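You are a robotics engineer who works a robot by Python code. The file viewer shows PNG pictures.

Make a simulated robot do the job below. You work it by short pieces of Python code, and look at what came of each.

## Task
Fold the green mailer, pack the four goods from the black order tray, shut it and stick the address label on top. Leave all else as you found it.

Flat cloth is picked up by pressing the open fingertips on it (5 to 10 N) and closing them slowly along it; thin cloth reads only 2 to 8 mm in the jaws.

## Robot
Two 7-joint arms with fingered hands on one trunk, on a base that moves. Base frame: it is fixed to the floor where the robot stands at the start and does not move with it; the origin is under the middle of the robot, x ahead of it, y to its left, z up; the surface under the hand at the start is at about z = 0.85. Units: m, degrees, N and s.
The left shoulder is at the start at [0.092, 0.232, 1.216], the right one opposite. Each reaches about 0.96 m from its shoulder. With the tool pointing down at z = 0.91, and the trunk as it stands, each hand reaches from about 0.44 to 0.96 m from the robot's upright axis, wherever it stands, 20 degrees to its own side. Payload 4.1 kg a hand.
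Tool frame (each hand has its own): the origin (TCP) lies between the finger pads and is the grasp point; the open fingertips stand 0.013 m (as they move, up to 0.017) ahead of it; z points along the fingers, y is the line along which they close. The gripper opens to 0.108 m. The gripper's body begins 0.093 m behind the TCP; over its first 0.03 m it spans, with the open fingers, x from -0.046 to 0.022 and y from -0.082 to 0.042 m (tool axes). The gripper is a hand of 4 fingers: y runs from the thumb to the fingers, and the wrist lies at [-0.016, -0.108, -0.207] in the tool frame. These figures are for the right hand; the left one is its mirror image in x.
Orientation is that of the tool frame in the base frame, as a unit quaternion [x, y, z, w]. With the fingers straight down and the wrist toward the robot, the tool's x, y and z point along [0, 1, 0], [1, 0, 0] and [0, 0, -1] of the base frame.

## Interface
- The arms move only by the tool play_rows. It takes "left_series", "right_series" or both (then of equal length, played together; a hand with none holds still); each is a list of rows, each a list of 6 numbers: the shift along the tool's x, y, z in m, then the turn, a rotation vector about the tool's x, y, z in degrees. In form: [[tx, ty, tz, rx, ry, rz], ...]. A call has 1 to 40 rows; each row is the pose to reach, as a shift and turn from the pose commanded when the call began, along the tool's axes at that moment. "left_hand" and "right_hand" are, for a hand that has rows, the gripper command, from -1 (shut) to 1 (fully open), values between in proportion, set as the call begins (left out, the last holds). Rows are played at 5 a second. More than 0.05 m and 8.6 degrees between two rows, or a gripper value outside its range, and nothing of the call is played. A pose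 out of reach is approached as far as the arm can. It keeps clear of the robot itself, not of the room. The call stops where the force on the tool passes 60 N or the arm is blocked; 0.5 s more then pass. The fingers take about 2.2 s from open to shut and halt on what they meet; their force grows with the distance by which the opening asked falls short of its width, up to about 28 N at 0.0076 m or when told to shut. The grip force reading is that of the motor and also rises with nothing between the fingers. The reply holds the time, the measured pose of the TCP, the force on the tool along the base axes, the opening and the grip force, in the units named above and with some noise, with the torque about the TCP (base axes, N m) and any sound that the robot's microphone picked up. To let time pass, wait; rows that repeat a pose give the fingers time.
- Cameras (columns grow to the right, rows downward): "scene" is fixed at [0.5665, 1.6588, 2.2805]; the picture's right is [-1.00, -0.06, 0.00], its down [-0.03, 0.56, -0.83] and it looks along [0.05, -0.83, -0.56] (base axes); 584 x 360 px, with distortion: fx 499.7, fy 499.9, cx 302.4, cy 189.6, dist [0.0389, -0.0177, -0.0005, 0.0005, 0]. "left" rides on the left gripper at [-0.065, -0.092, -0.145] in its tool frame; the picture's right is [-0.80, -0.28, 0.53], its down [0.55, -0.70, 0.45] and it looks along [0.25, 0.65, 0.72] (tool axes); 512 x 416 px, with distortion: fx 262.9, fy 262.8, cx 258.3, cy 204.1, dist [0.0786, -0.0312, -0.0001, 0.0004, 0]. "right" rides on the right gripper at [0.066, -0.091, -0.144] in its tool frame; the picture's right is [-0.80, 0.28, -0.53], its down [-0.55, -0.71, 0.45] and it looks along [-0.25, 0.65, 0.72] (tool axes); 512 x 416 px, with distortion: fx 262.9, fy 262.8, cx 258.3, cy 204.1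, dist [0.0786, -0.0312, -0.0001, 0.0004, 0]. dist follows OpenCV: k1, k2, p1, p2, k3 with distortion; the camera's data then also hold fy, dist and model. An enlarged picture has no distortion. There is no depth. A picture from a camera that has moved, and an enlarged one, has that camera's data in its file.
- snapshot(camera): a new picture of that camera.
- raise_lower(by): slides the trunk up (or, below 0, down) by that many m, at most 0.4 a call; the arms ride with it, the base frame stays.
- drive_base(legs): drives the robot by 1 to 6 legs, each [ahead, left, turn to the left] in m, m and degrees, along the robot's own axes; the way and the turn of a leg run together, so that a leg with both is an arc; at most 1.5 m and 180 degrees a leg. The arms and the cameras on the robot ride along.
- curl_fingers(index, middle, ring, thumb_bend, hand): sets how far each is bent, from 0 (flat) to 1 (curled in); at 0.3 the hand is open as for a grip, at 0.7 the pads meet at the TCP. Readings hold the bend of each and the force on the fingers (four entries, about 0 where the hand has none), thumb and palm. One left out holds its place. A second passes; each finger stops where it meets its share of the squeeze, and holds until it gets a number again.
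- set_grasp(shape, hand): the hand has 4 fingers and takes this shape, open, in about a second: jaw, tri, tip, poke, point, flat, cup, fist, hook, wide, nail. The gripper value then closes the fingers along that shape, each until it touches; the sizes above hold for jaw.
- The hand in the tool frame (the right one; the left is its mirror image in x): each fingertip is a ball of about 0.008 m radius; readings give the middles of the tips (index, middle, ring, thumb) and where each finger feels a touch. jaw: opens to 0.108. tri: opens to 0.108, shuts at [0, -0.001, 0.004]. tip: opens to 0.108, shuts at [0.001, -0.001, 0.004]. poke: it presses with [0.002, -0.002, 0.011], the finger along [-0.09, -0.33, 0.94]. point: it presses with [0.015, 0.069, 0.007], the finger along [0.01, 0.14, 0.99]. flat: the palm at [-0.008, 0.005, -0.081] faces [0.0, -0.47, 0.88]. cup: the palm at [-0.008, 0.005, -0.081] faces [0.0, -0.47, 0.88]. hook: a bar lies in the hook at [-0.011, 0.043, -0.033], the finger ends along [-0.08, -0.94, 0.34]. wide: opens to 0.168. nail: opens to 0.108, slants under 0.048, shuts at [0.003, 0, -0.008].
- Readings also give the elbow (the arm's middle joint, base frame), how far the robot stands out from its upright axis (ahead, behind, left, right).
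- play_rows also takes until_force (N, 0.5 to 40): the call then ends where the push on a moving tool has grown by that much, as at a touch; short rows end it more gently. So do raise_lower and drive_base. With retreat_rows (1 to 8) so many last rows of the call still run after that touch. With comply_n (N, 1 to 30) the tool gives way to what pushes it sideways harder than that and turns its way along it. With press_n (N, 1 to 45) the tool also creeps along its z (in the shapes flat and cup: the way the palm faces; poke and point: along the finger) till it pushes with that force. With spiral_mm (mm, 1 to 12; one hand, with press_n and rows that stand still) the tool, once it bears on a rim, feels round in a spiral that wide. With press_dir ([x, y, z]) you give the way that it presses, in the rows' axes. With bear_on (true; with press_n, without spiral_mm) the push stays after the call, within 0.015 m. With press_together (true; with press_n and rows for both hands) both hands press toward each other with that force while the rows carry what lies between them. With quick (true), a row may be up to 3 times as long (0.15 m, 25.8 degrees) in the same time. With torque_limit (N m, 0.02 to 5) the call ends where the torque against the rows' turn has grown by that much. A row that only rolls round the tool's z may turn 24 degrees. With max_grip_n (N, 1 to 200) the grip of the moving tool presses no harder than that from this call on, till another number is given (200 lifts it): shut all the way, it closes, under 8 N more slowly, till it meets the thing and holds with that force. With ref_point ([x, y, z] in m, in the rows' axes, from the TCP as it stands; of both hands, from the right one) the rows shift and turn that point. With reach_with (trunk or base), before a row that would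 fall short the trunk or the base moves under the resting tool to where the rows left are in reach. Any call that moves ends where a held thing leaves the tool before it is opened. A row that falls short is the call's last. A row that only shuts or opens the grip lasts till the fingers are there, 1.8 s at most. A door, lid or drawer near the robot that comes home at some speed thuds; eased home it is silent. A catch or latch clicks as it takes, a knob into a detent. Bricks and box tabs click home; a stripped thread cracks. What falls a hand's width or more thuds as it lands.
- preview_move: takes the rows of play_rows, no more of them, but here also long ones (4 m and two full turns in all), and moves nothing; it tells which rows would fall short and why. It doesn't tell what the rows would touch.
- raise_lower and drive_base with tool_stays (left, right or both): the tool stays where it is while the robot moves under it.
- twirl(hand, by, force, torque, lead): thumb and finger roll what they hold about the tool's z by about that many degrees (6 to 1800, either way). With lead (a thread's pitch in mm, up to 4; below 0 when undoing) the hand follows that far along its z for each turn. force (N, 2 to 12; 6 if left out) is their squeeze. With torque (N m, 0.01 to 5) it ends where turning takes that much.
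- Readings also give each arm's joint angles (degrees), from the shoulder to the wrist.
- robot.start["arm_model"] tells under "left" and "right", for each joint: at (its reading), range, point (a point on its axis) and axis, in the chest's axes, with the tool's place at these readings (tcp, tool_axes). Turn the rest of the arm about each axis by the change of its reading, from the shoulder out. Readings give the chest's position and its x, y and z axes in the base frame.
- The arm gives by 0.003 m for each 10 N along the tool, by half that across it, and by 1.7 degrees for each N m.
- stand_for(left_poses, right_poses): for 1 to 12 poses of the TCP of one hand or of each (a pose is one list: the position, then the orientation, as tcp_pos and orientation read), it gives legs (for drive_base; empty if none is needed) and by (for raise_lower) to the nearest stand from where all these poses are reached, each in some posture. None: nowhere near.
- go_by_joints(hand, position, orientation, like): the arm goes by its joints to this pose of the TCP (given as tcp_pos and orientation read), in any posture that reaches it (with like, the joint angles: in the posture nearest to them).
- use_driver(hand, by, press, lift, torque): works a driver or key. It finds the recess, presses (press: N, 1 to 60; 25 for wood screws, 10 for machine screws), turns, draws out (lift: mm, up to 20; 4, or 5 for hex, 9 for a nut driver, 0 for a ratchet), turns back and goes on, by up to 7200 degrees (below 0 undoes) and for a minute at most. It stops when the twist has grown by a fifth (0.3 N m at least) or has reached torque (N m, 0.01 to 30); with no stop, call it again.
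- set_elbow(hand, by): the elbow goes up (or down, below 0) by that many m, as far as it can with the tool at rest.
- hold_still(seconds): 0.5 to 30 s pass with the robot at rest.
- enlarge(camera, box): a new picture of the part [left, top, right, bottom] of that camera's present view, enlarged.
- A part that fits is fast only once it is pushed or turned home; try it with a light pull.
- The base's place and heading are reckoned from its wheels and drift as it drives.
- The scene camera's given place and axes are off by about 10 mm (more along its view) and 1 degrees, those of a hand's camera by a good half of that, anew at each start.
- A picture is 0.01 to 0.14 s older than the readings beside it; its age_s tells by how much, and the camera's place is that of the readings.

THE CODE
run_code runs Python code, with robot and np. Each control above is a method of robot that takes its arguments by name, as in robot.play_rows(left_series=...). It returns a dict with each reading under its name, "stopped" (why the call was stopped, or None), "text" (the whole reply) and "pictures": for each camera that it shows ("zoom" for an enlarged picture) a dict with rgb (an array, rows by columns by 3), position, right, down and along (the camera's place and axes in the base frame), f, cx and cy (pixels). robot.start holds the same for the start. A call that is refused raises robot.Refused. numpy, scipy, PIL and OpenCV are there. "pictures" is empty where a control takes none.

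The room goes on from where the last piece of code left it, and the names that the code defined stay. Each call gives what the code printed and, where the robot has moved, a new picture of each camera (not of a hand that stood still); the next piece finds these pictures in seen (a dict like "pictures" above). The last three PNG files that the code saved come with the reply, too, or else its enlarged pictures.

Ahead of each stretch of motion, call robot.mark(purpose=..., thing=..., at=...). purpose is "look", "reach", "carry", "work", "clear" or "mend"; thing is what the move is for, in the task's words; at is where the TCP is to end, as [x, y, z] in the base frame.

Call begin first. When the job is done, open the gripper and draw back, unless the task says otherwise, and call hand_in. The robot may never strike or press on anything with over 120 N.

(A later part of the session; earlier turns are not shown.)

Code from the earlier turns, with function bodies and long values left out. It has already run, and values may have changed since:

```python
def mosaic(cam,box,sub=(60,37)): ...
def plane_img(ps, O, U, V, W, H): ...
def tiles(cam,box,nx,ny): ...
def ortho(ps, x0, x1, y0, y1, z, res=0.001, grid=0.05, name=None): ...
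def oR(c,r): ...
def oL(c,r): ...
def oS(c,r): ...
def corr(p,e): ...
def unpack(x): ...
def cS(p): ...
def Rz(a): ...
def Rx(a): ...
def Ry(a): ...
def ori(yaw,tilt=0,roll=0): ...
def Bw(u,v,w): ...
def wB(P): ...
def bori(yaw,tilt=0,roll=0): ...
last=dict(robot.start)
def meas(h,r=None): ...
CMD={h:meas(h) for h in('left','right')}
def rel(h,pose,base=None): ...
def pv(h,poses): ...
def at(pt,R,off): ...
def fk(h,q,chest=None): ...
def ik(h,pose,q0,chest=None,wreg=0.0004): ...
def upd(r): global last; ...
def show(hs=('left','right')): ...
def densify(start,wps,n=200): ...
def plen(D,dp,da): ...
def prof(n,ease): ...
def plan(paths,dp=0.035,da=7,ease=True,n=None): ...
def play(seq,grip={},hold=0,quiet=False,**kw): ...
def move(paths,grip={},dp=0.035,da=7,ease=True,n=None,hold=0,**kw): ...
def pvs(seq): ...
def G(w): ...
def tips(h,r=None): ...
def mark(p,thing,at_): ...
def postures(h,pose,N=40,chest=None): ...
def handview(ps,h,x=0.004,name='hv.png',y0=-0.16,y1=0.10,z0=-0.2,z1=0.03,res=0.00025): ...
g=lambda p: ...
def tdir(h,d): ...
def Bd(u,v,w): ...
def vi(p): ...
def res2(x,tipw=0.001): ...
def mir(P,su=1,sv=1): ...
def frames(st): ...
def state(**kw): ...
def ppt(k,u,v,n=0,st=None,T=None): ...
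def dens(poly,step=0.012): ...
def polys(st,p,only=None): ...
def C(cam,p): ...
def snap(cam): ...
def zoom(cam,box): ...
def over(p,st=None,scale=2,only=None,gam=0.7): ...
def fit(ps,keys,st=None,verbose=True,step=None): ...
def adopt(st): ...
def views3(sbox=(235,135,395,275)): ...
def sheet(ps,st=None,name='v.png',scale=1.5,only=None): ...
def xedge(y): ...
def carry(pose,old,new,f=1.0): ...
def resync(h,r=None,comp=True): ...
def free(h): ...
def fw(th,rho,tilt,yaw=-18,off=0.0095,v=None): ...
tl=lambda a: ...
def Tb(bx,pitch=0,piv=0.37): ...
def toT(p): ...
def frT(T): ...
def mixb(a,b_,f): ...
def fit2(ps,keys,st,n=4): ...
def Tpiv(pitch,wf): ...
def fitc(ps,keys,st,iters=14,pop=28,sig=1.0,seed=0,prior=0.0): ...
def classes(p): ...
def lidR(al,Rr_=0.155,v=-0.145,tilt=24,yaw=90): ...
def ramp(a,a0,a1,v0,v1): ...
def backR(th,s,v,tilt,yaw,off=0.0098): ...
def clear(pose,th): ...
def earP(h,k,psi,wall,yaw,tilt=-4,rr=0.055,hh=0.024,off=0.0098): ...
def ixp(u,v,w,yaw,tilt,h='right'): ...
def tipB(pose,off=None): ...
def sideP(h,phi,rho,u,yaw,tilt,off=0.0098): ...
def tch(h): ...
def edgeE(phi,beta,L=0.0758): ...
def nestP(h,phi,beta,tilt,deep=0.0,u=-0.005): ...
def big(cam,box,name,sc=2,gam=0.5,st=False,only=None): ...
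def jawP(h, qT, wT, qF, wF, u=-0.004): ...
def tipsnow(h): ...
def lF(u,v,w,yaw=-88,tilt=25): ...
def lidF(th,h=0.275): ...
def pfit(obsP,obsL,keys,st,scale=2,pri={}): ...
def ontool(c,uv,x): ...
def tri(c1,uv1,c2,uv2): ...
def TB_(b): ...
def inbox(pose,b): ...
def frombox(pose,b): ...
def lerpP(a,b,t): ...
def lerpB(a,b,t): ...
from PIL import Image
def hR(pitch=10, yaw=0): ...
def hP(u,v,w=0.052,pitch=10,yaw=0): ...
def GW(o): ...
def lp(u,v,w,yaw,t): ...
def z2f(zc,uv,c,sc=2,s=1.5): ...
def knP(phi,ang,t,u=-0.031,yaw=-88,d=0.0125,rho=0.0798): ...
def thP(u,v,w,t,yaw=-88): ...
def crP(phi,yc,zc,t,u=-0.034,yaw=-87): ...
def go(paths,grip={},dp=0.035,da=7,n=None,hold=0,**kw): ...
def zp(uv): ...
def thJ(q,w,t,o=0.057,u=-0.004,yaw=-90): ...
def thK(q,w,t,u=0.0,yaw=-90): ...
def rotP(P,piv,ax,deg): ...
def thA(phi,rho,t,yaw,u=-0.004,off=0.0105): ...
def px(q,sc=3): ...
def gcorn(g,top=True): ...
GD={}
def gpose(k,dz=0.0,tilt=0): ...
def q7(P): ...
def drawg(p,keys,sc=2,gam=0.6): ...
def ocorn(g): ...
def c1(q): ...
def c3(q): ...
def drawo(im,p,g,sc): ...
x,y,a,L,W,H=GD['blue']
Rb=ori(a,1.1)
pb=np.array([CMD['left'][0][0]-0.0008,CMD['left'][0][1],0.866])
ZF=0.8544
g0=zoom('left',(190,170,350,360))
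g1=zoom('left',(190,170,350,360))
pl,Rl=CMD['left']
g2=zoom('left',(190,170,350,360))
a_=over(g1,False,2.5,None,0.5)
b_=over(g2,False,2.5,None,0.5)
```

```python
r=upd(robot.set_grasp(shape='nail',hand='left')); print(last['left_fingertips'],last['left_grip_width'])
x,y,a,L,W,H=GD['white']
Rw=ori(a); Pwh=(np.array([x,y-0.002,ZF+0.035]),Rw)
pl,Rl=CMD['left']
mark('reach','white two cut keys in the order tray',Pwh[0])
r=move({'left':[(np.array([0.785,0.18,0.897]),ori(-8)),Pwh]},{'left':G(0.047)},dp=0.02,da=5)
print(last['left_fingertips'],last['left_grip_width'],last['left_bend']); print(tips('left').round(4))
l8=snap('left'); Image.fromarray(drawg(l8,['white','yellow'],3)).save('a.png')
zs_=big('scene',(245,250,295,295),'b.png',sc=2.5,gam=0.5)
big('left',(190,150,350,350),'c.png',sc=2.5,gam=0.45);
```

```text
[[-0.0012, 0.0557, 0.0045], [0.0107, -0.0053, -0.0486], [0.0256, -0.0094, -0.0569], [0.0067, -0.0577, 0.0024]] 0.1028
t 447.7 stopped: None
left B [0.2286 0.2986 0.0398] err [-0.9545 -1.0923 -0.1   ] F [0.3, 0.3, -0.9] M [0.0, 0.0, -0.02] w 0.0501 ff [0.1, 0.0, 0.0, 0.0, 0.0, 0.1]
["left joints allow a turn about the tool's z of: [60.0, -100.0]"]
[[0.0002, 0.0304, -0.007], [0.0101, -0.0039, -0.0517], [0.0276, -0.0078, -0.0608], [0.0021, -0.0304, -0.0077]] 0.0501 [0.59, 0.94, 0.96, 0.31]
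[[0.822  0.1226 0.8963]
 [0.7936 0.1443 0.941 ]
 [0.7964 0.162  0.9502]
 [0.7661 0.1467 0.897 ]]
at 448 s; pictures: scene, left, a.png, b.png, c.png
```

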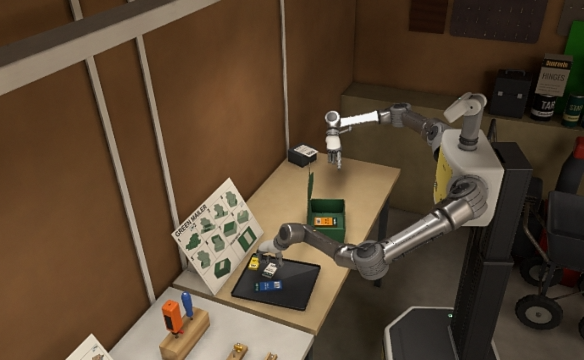

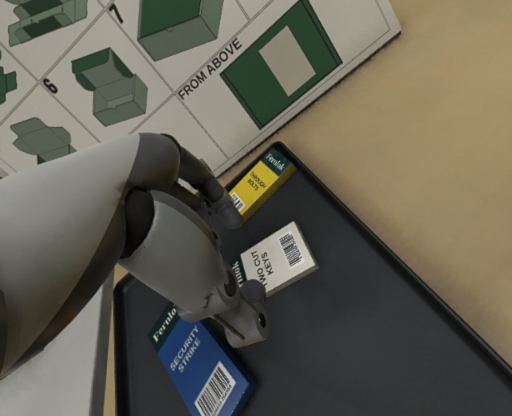

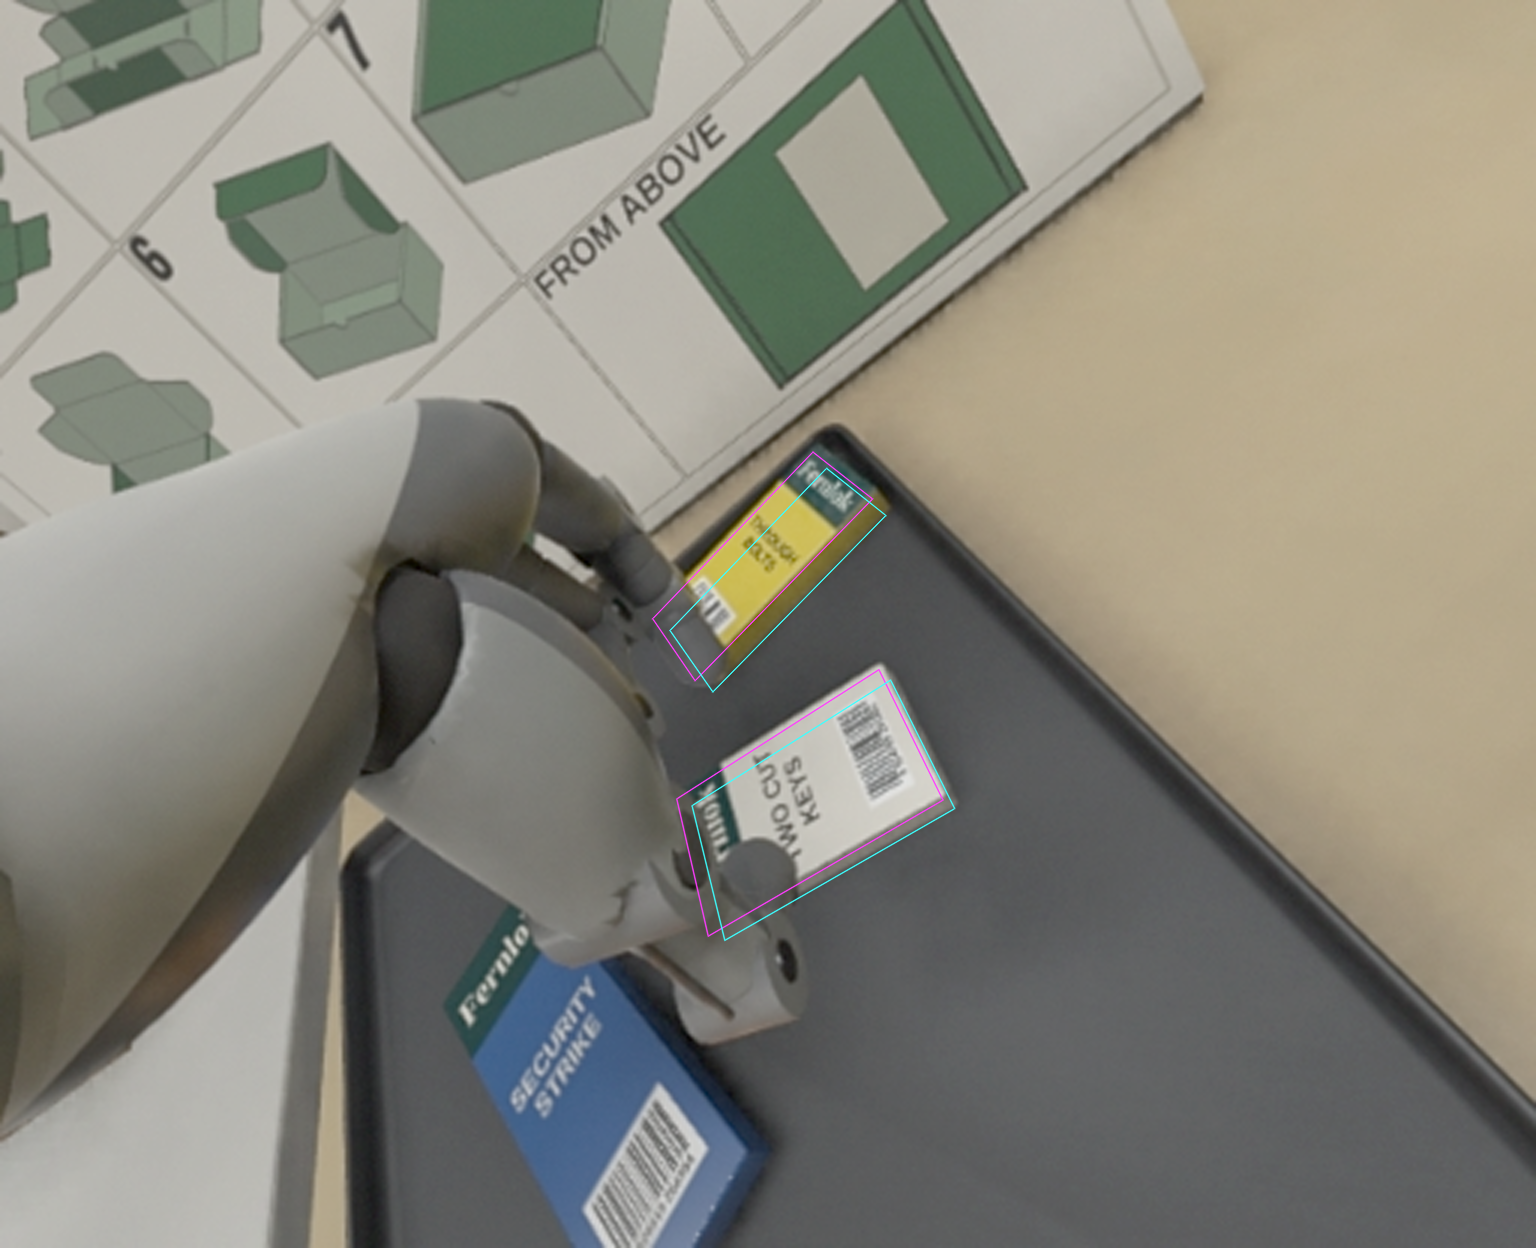

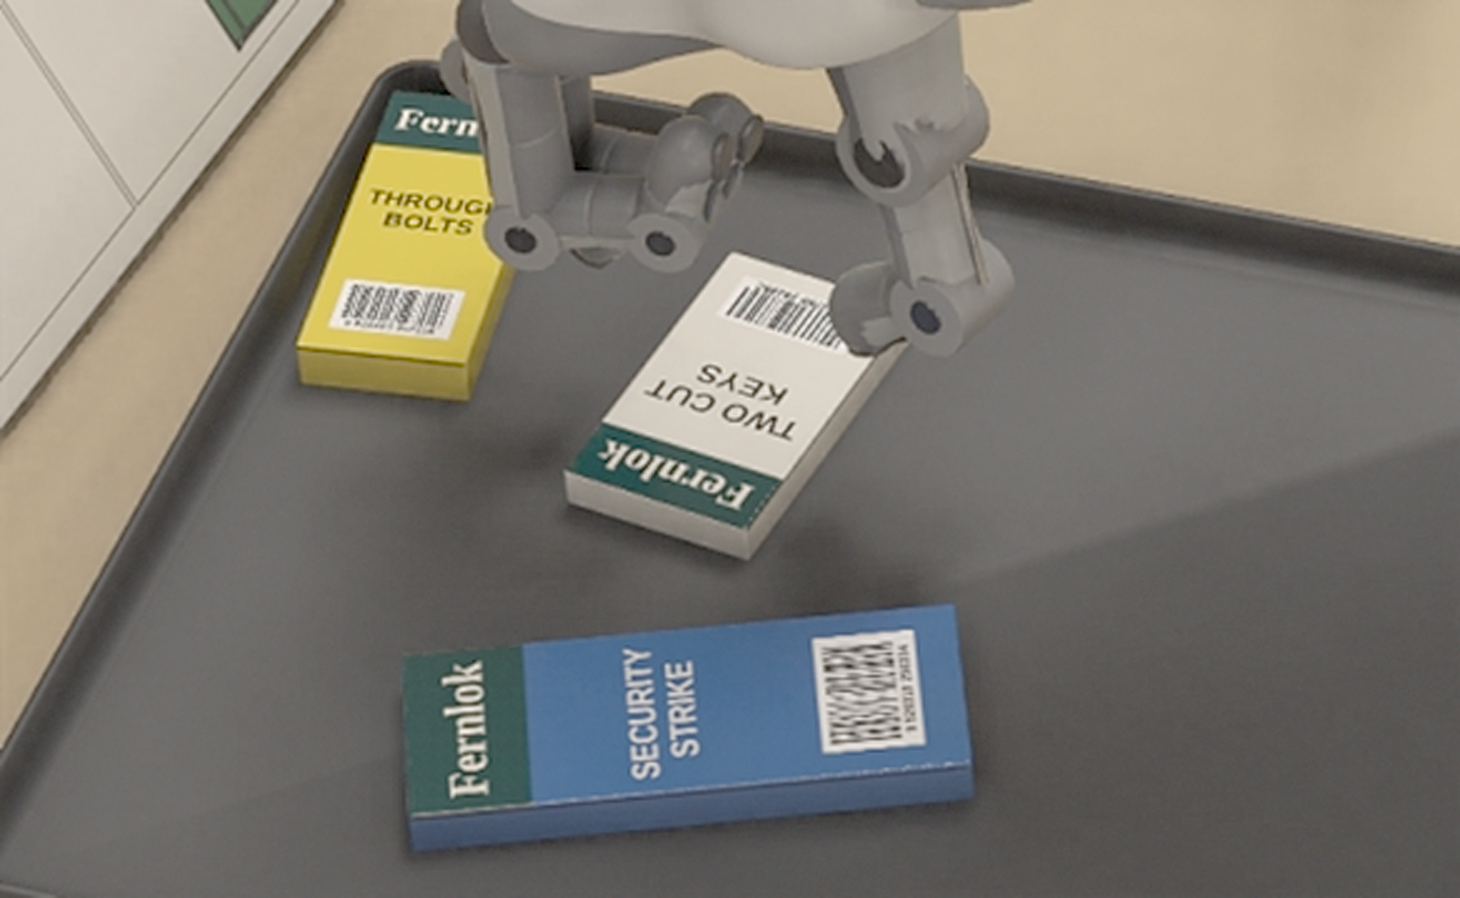

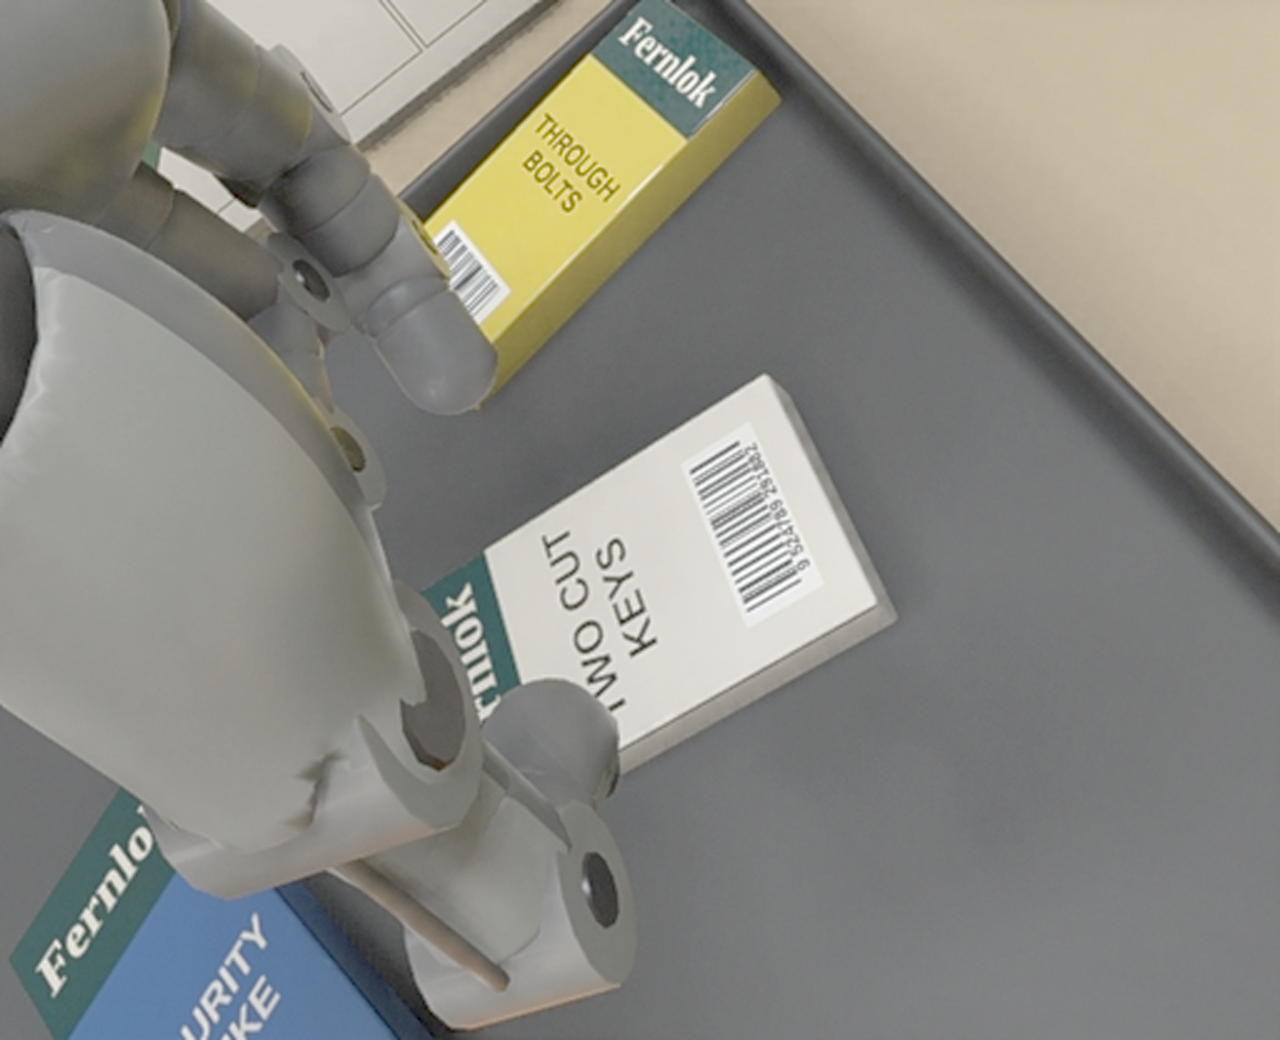

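```python
pw=np.array([x+0.0007,y-0.0015,ZF+0.004])
mark('reach','white two cut keys in the order tray',pw)
r=move({'left':[(pw+[0,0,0.004],Rw)]},dp=0.012)
r=play({'left':[(pw+[0,0,d],Rw) for d in (0.001,-0.001,-0.003,-0.005,-0.007)]},until_force=2.5)
print(last['left_fingertips'],last.get('left_touch')); print(tips('left').round(4))
big('left',(190,150,350,350),'a.png',sc=2,gam=0.45);
```

```text
t 449.0 stopped: None
left B [0.2301 0.2986 0.0126] err [-0.1545 -1.5923 -0.3   ] F [-0.7, 0.0, 0.1] M [-0.03, 0.0, 0.02] w 0.0479 ff [0.0, 0.0, 0.0, 0.0, 0.0, 0.1]
["left joints allow a turn about the tool's z of: [50.0, -90.0]"]
t 450.8 stopped: stopped in row 5 (left hand): the force on the tool changed by as much as was asked; the commanded pose now lies on the row's line, as far along as the tool got
left B [0.2299 0.3002 0.0068] err [ 0.15  -0.075  1.1  ] F [0.6, -0.3, 2.2] M [-0.03, -0.07, -0.01] w 0.0469 ff [1.9, 0.0, 0.0, 0.1, 0.1, 0.1]
["left joints allow a turn about the tool's z of: [50.0, -90.0]", "stopped in row 5 (left hand): the force on the tool changed by as much as was asked; the commanded pose now lies on the row's line, as far along as the tool got"]
[[0.0004, 0.0298, -0.0074], [0.0103, -0.0035, -0.0507], [0.0269, -0.0064, -0.0601], [0.0019, -0.0321, -0.0092]] [[-0.0038, 0.0288, 0.0007], None, None, None]
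[[0.8227 0.1244 0.8636]
 [0.7956 0.1459 0.907 ]
 [0.7991 0.1623 0.9165]
 [0.7659 0.1489 0.8656]]
at 451 s; pictures: scene, left, a.png
```

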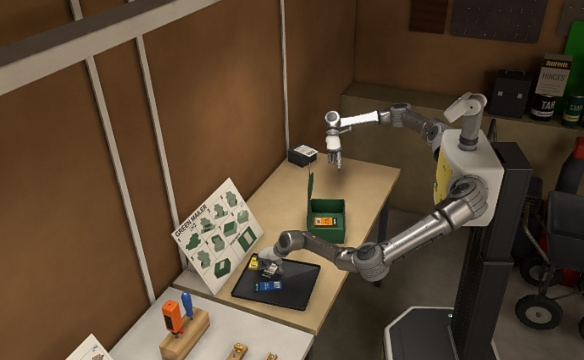

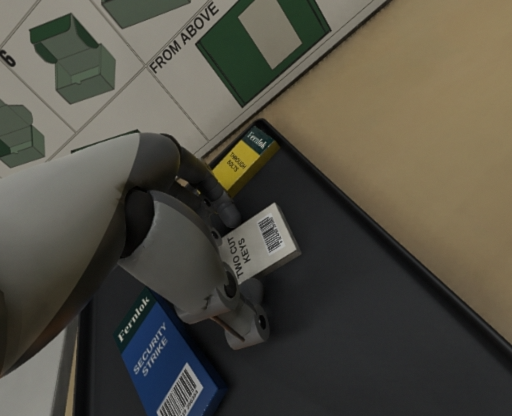

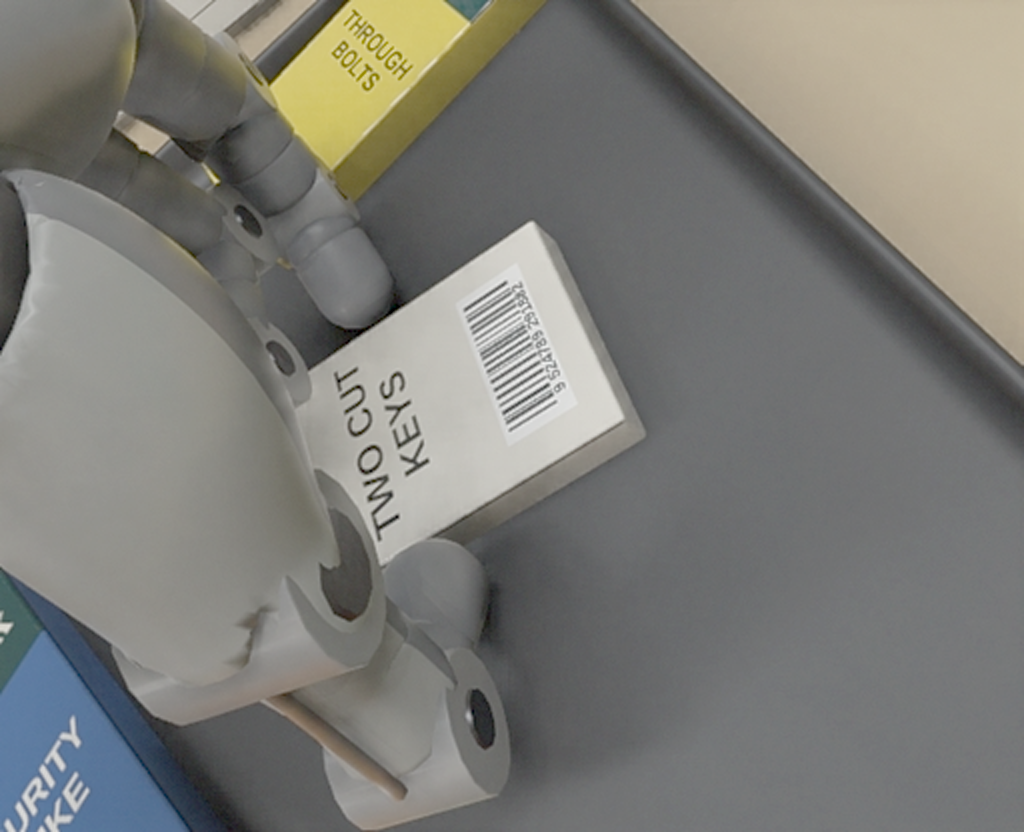

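```python
r=play({'left':[CMD['left']]},{'left':-1},hold=7,max_grip_n=5,press_n=4)
print(last['left_fingertips'],last.get('left_touch'),last['left_finger_force']); print(tips('left').round(4))
g0=zoom('left',(190,170,330,330)); Image.fromarray(over(g0,False,2.3,None,0.45)).save('a.png')
big('scene',(255,255,285,280),'b.png',sc=2,gam=0.5);
```

```text
t 453.8 stopped: None
left B [0.2303 0.3001 0.0062] err [-0.1   -0.025  2.1  ] F [-0.4, -0.1, 4.2] M [-0.03, -0.04, 0.04] w 0.0384 ff [8.0, 0.0, 0.0, 0.1, 4.8, 0.0]
["left joints allow a turn about the tool's z of: [50.0, -90.0]"]
[[-0.0016, 0.0251, -0.0082], [0.0084, -0.0034, -0.0615], [0.0266, -0.0061, -0.0687], [0.0011, -0.0294, -0.0092]] [[-0.0015, 0.0208, -0.0036], None, None, [0.0013, -0.0226, -0.0081]] 4.9
[[0.818  0.1242 0.8639]
 [0.7953 0.144  0.9172]
 [0.7996 0.1619 0.9245]
 [0.7685 0.1471 0.8649]]
at 454 s; pictures: scene, left, a.png, b.png
```

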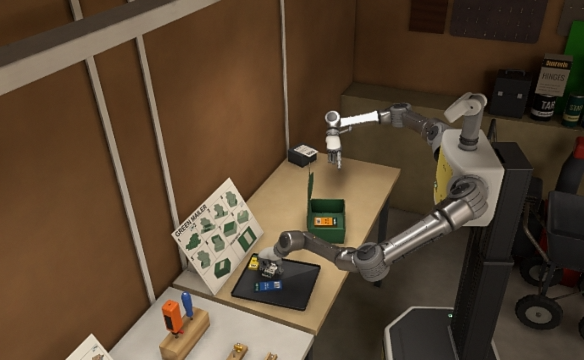

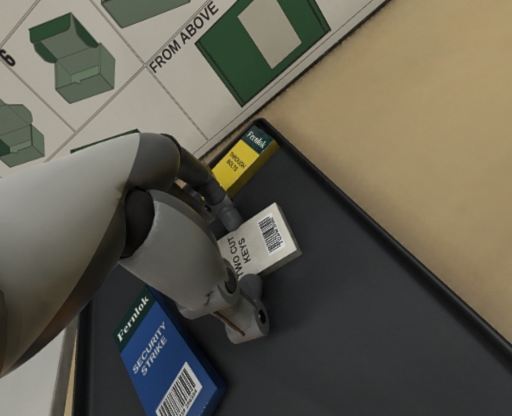

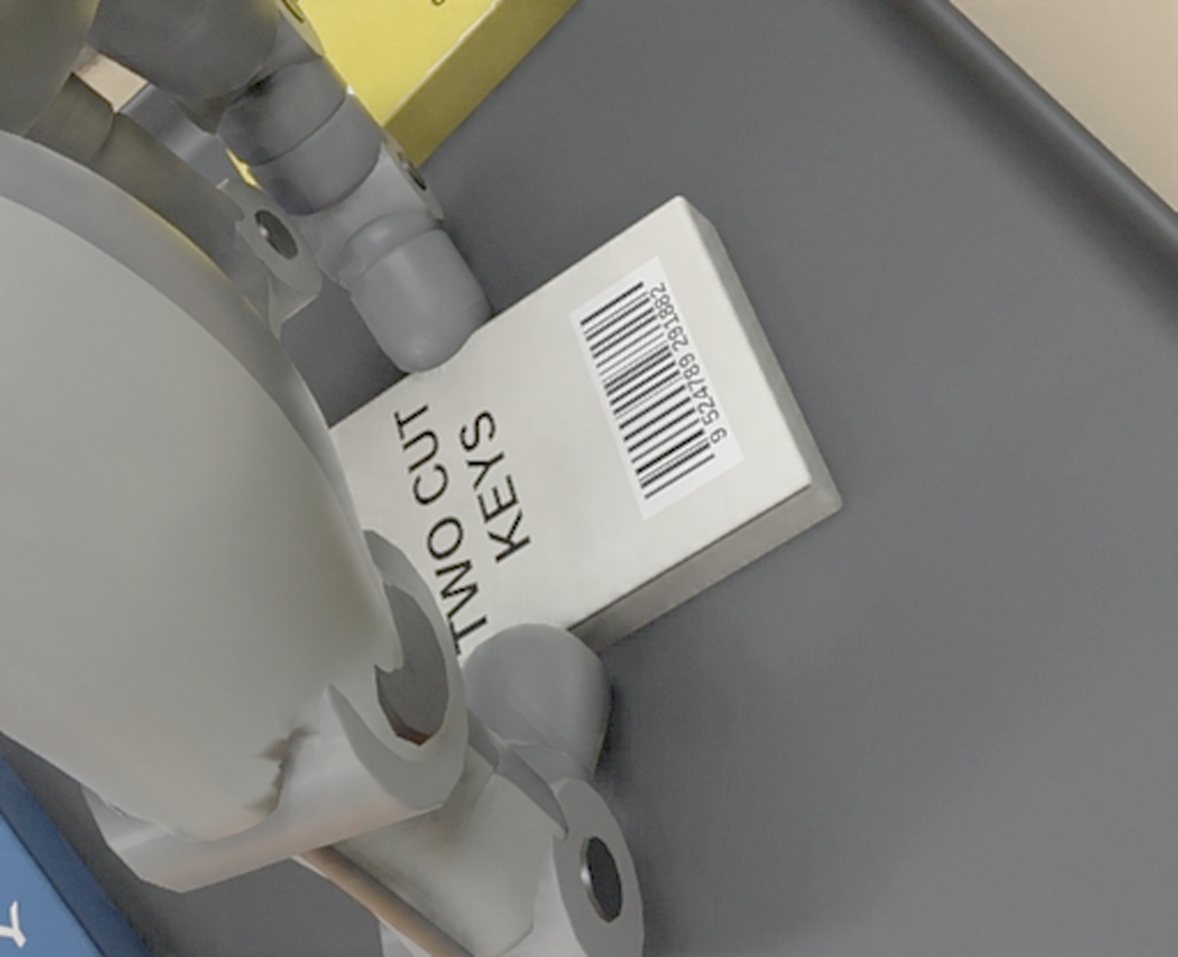

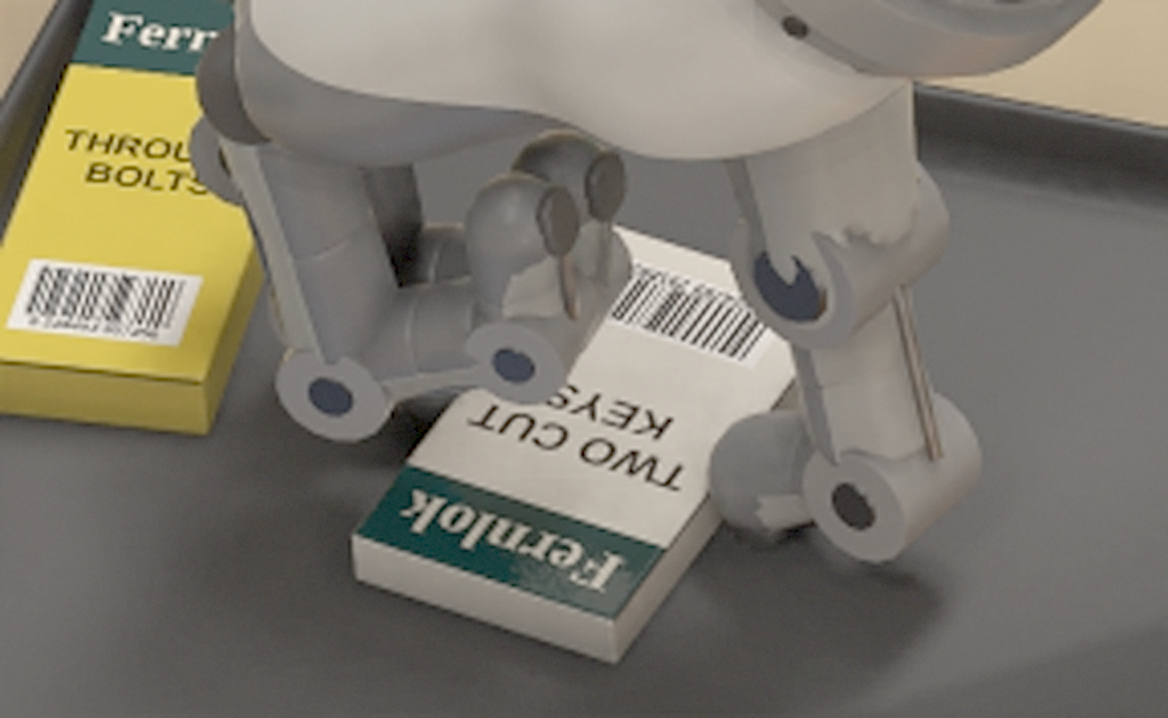

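```python
pl,Rl=CMD['left']; piv=tips('left')[0]+[0,0,-0.008]
Rn=ori(a,2.2); P1=rotP((pl,Rl),piv,Rl[:,0],-2.2); print(P1[0]-pl, (P1[1]-Rn).round(3).tolist())
r=play({'left':[P1]},hold=2)
print(last['left_fingertips'],last.get('left_touch'),last['left_finger_force']); print(tips('left').round(4))
g0=zoom('left',(190,170,330,330))
pl,Rl=CMD['left']
mark('carry','white two cut keys into the mailer',Bw(0,0.045,0.01))
r=play({'left':[(pl+[0,0,d],Rl) for d in (0.003,0.008,0.014)]})
print(last['left_fingertips'],last.get('left_touch'),last['left_finger_force']); print(tips('left').round(4))
g1=zoom('left',(190,170,330,330))
Image.fromarray(np.hstack([over(g0,False,1.9,None,0.5),over(g1,False,1.9,None,0.5)])).save('a.png')
big('scene',(255,255,285,280),'b.png',sc=2,gam=0.5);
```

```text
[ 0.0001 -0.     -0.001 ] [[0.002, -0.001, 0.001], [-0.001, -0.003, 0.003], [0.003, -0.001, -0.0]]
t 454.6 stopped: None
left B [0.2299 0.3005 0.006 ] err [-0.5995  0.4124  2.8588] F [-0.8, -1.7, 4.2] M [0.0, 0.04, 0.03] w 0.038 ff [5.5, 0.1, 0.0, 0.0, 6.6, 0.0]
["left joints allow a turn about the tool's z of: [20.0, -100.0]"]
[[-0.0006, 0.0265, -0.0071], [0.0084, -0.0034, -0.0615], [0.0266, -0.0061, -0.0687], [0.0013, -0.0285, -0.0103]] [[-0.0005, 0.0205, -0.0057], None, None, [-0.0008, -0.0232, -0.0063]] 4.7
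[[0.819  0.1252 0.8636]
 [0.7927 0.1453 0.9168]
 [0.7967 0.1633 0.924 ]
 [0.7686 0.1474 0.8647]]
t 455.7 stopped: None
left B [0.2295 0.3008 0.017 ] err [-0.9995  0.7124 -0.1412] F [-0.1, 0.4, 0.5] M [0.01, 0.03, 0.0] w 0.0382 ff [4.3, 0.0, 0.0, 0.0, 4.2, 0.1]
["left joints allow a turn about the tool's z of: [60.0, -100.0]"]
[[-0.001, 0.0252, -0.0079], [0.0093, -0.0031, -0.0616], [0.0272, -0.0043, -0.0697], [0.0009, -0.0281, -0.009]] [[-0.0015, 0.0207, -0.0077], None, None, [0.0016, -0.022, -0.0083]] 4.9
[[0.8172 0.1256 0.8753]
 [0.7929 0.1464 0.928 ]
 [0.7982 0.1635 0.936 ]
 [0.7685 0.1472 0.8745]]
at 456 s; pictures: scene, left, a.png, b.png
```

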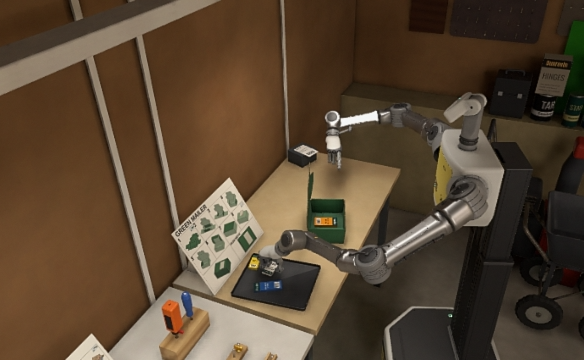

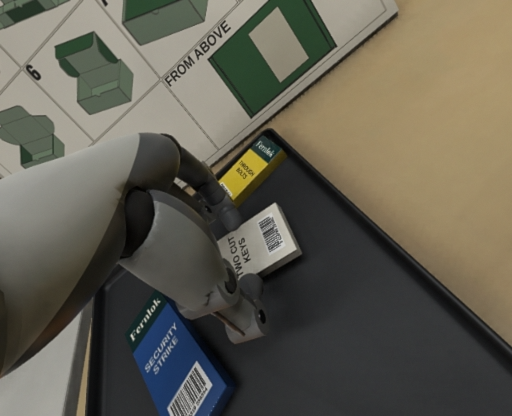

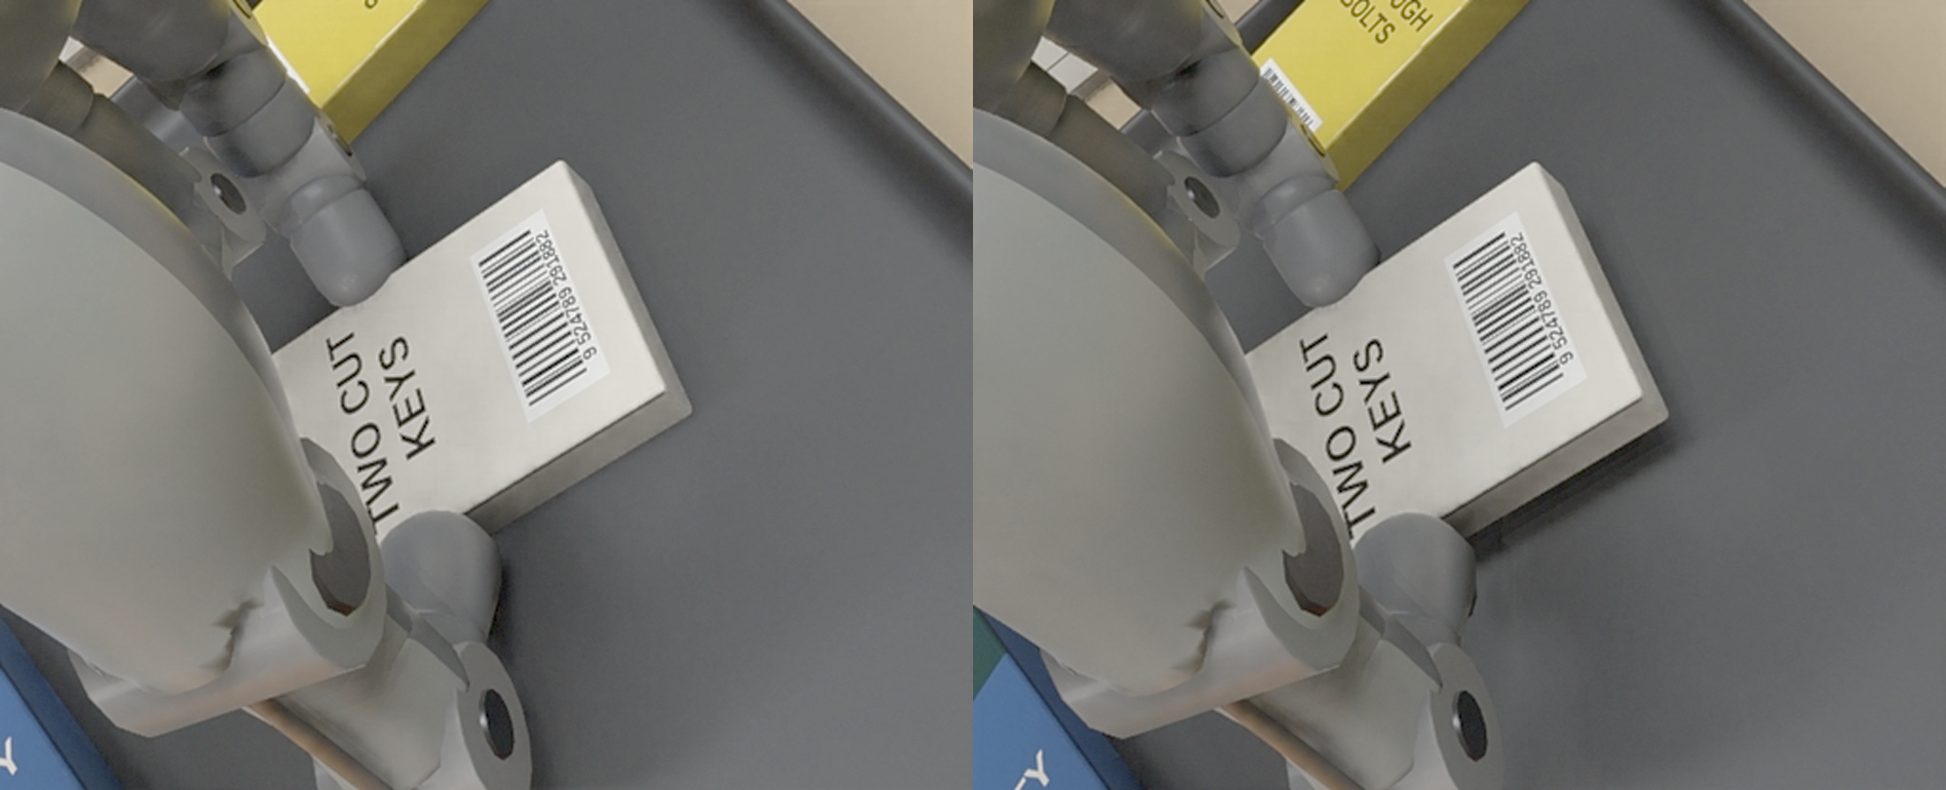

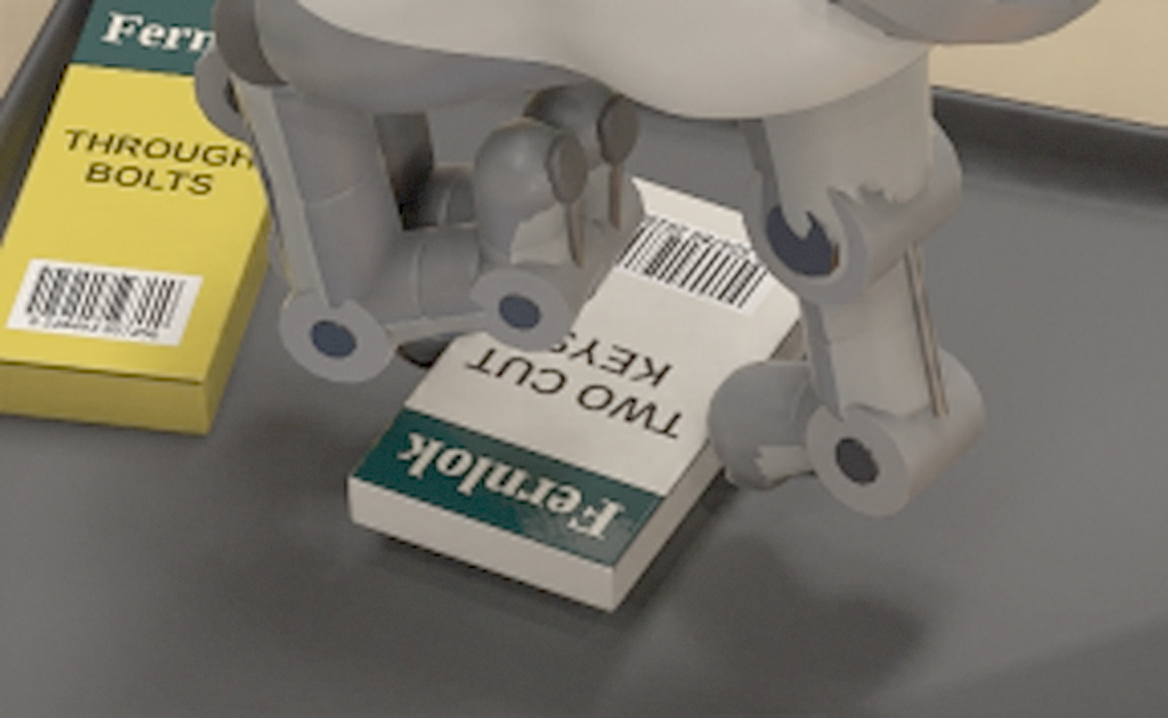

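```python
pl,Rl=CMD['left']
r=move({'left':[(np.array([0.76,0.137,0.877]),ori(-19,2.2)),(np.array([0.665,0.14,0.882]),ori(-10,2.2))]},dp=0.028,da=5)
print(last['left_fingertips'],last.get('left_touch'),last['left_finger_force'])
g2=zoom('left',(190,170,330,330))
a_=over(g1,False,2.5,None,0.5); b_=over(g2,False,2.5,None,0.5)
Image.fromarray(((a_.astype(int)+b_)//2).astype(np.uint8)).save('a.png')
```

```text
t 457.6 stopped: None
left B [0.1013 0.3042 0.0325] err [ 1.3 -0.8  0. ] F [0.2, 0.4, -0.9] M [0.02, -0.01, 0.02] w 0.0384 ff [4.3, 0.0, 0.0, 0.1, 4.2, 0.1]
["left joints allow a turn about the tool's z of: [220.0, -70.0]"]
[[-0.001, 0.0252, -0.0079], [0.0093, -0.0031, -0.0616], [0.0272, -0.0043, -0.0697], [0.0011, -0.028, -0.0088]] [[-0.0013, 0.0197, -0.0079], None, None, [0.0011, -0.0222, -0.0073]] 5.0
at 458 s; pictures: scene, left, a.png
```

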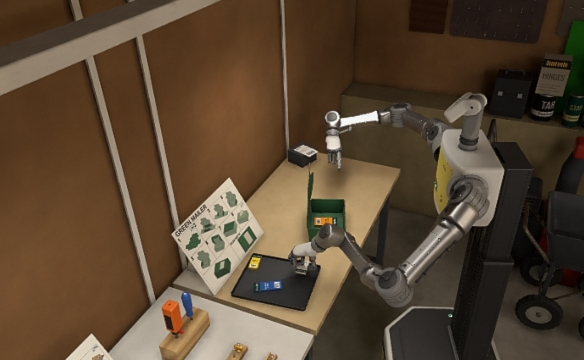

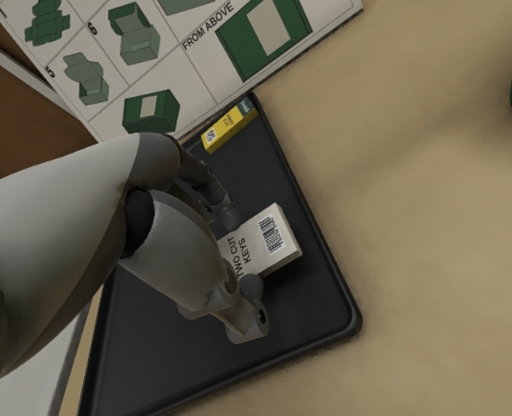

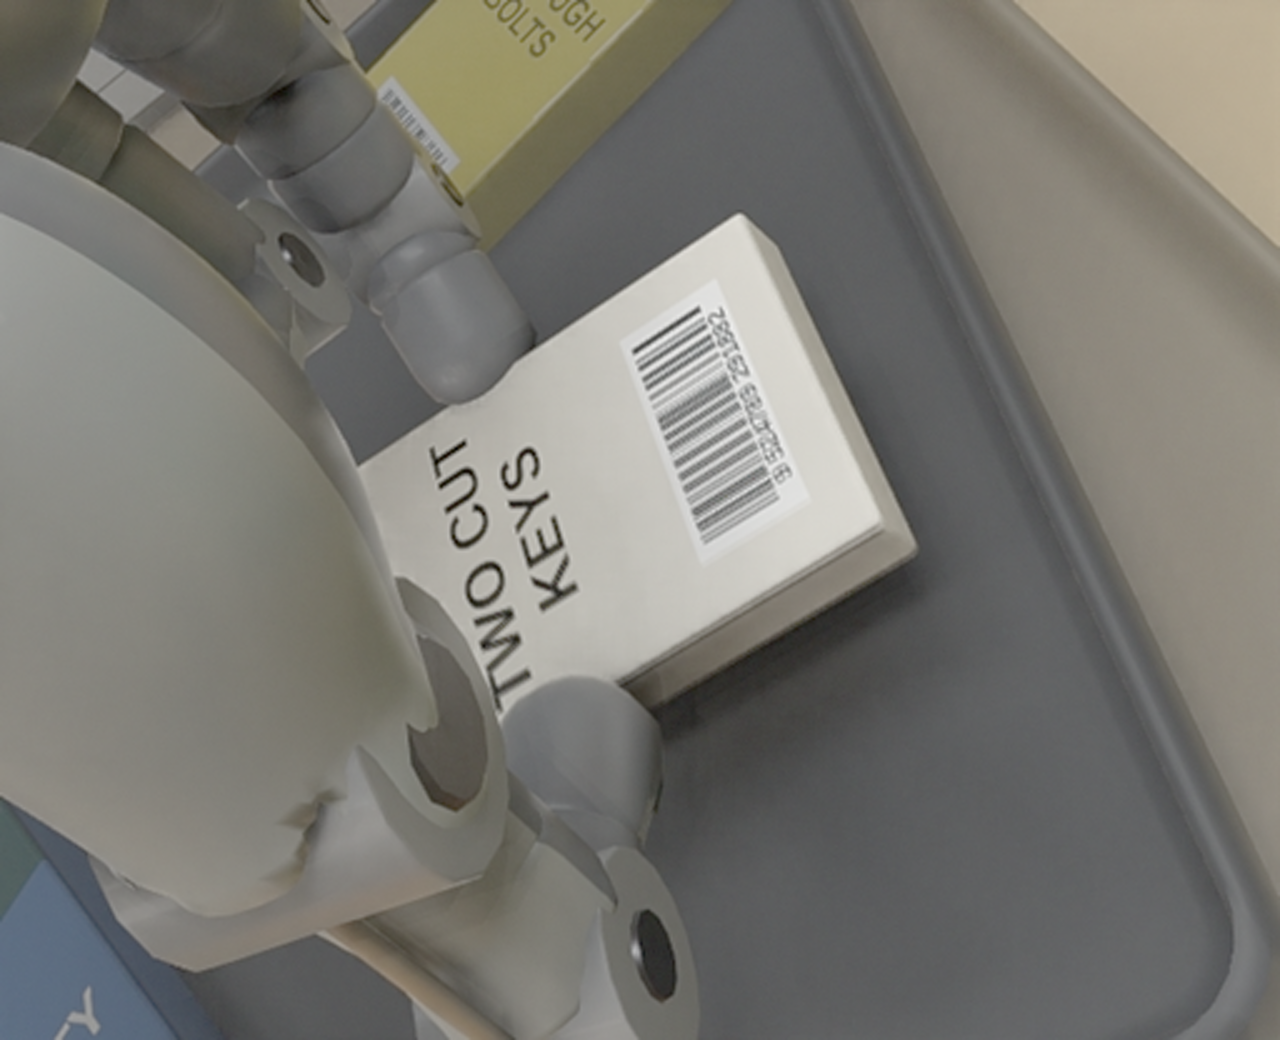

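```python
Rp=bori(0,2.2); Pp=(Bw(-0.002,0.047,0.005),Rp)
path=[(np.array([0.59,0.085,0.91]),ori(-5,2.2)),(Bw(-0.006,0.19,0.097),Rp),(Bw(-0.004,0.13,0.102),Rp),(Bw(-0.003,0.066,0.098),Rp),(Bw(-0.002,0.048,0.072),Rp),(Pp[0]+[0,0,0.005],Rp)]
sq=plan({'left':path},0.04,7.5); print(len(sq['left']),pvs(sq))
r=play(sq,max_grip_n=4)
print(last['left_fingertips'],last.get('left_touch'),last['left_finger_force'])
l9=snap('left'); sheet([l9],None,'a.png',2,only=['front','inL','inR','back','floor'])
```

```text
12 ['every row is in reach']
t 460.5 stopped: None
left B [-0.0029  0.0442  0.0089] err [-0.9 -2.8 -1.1] F [0.1, 1.4, -0.5] M [0.0, -0.02, 0.02] w 0.0377 ff [3.1, 0.0, 0.0, 0.0, 3.0, 0.0]
["left joints allow a turn about the tool's z of: [90.0, -40.0]"]
[[-0.0006, 0.0259, -0.0083], [0.0081, -0.0033, -0.0601], [0.0271, -0.006, -0.0676], [0.0017, -0.0278, -0.0091]] [[-0.0015, 0.0201, -0.0078], None, None, [0.0019, -0.0216, -0.0071]] 4.3
at 460 s; pictures: scene, left, a.png
```

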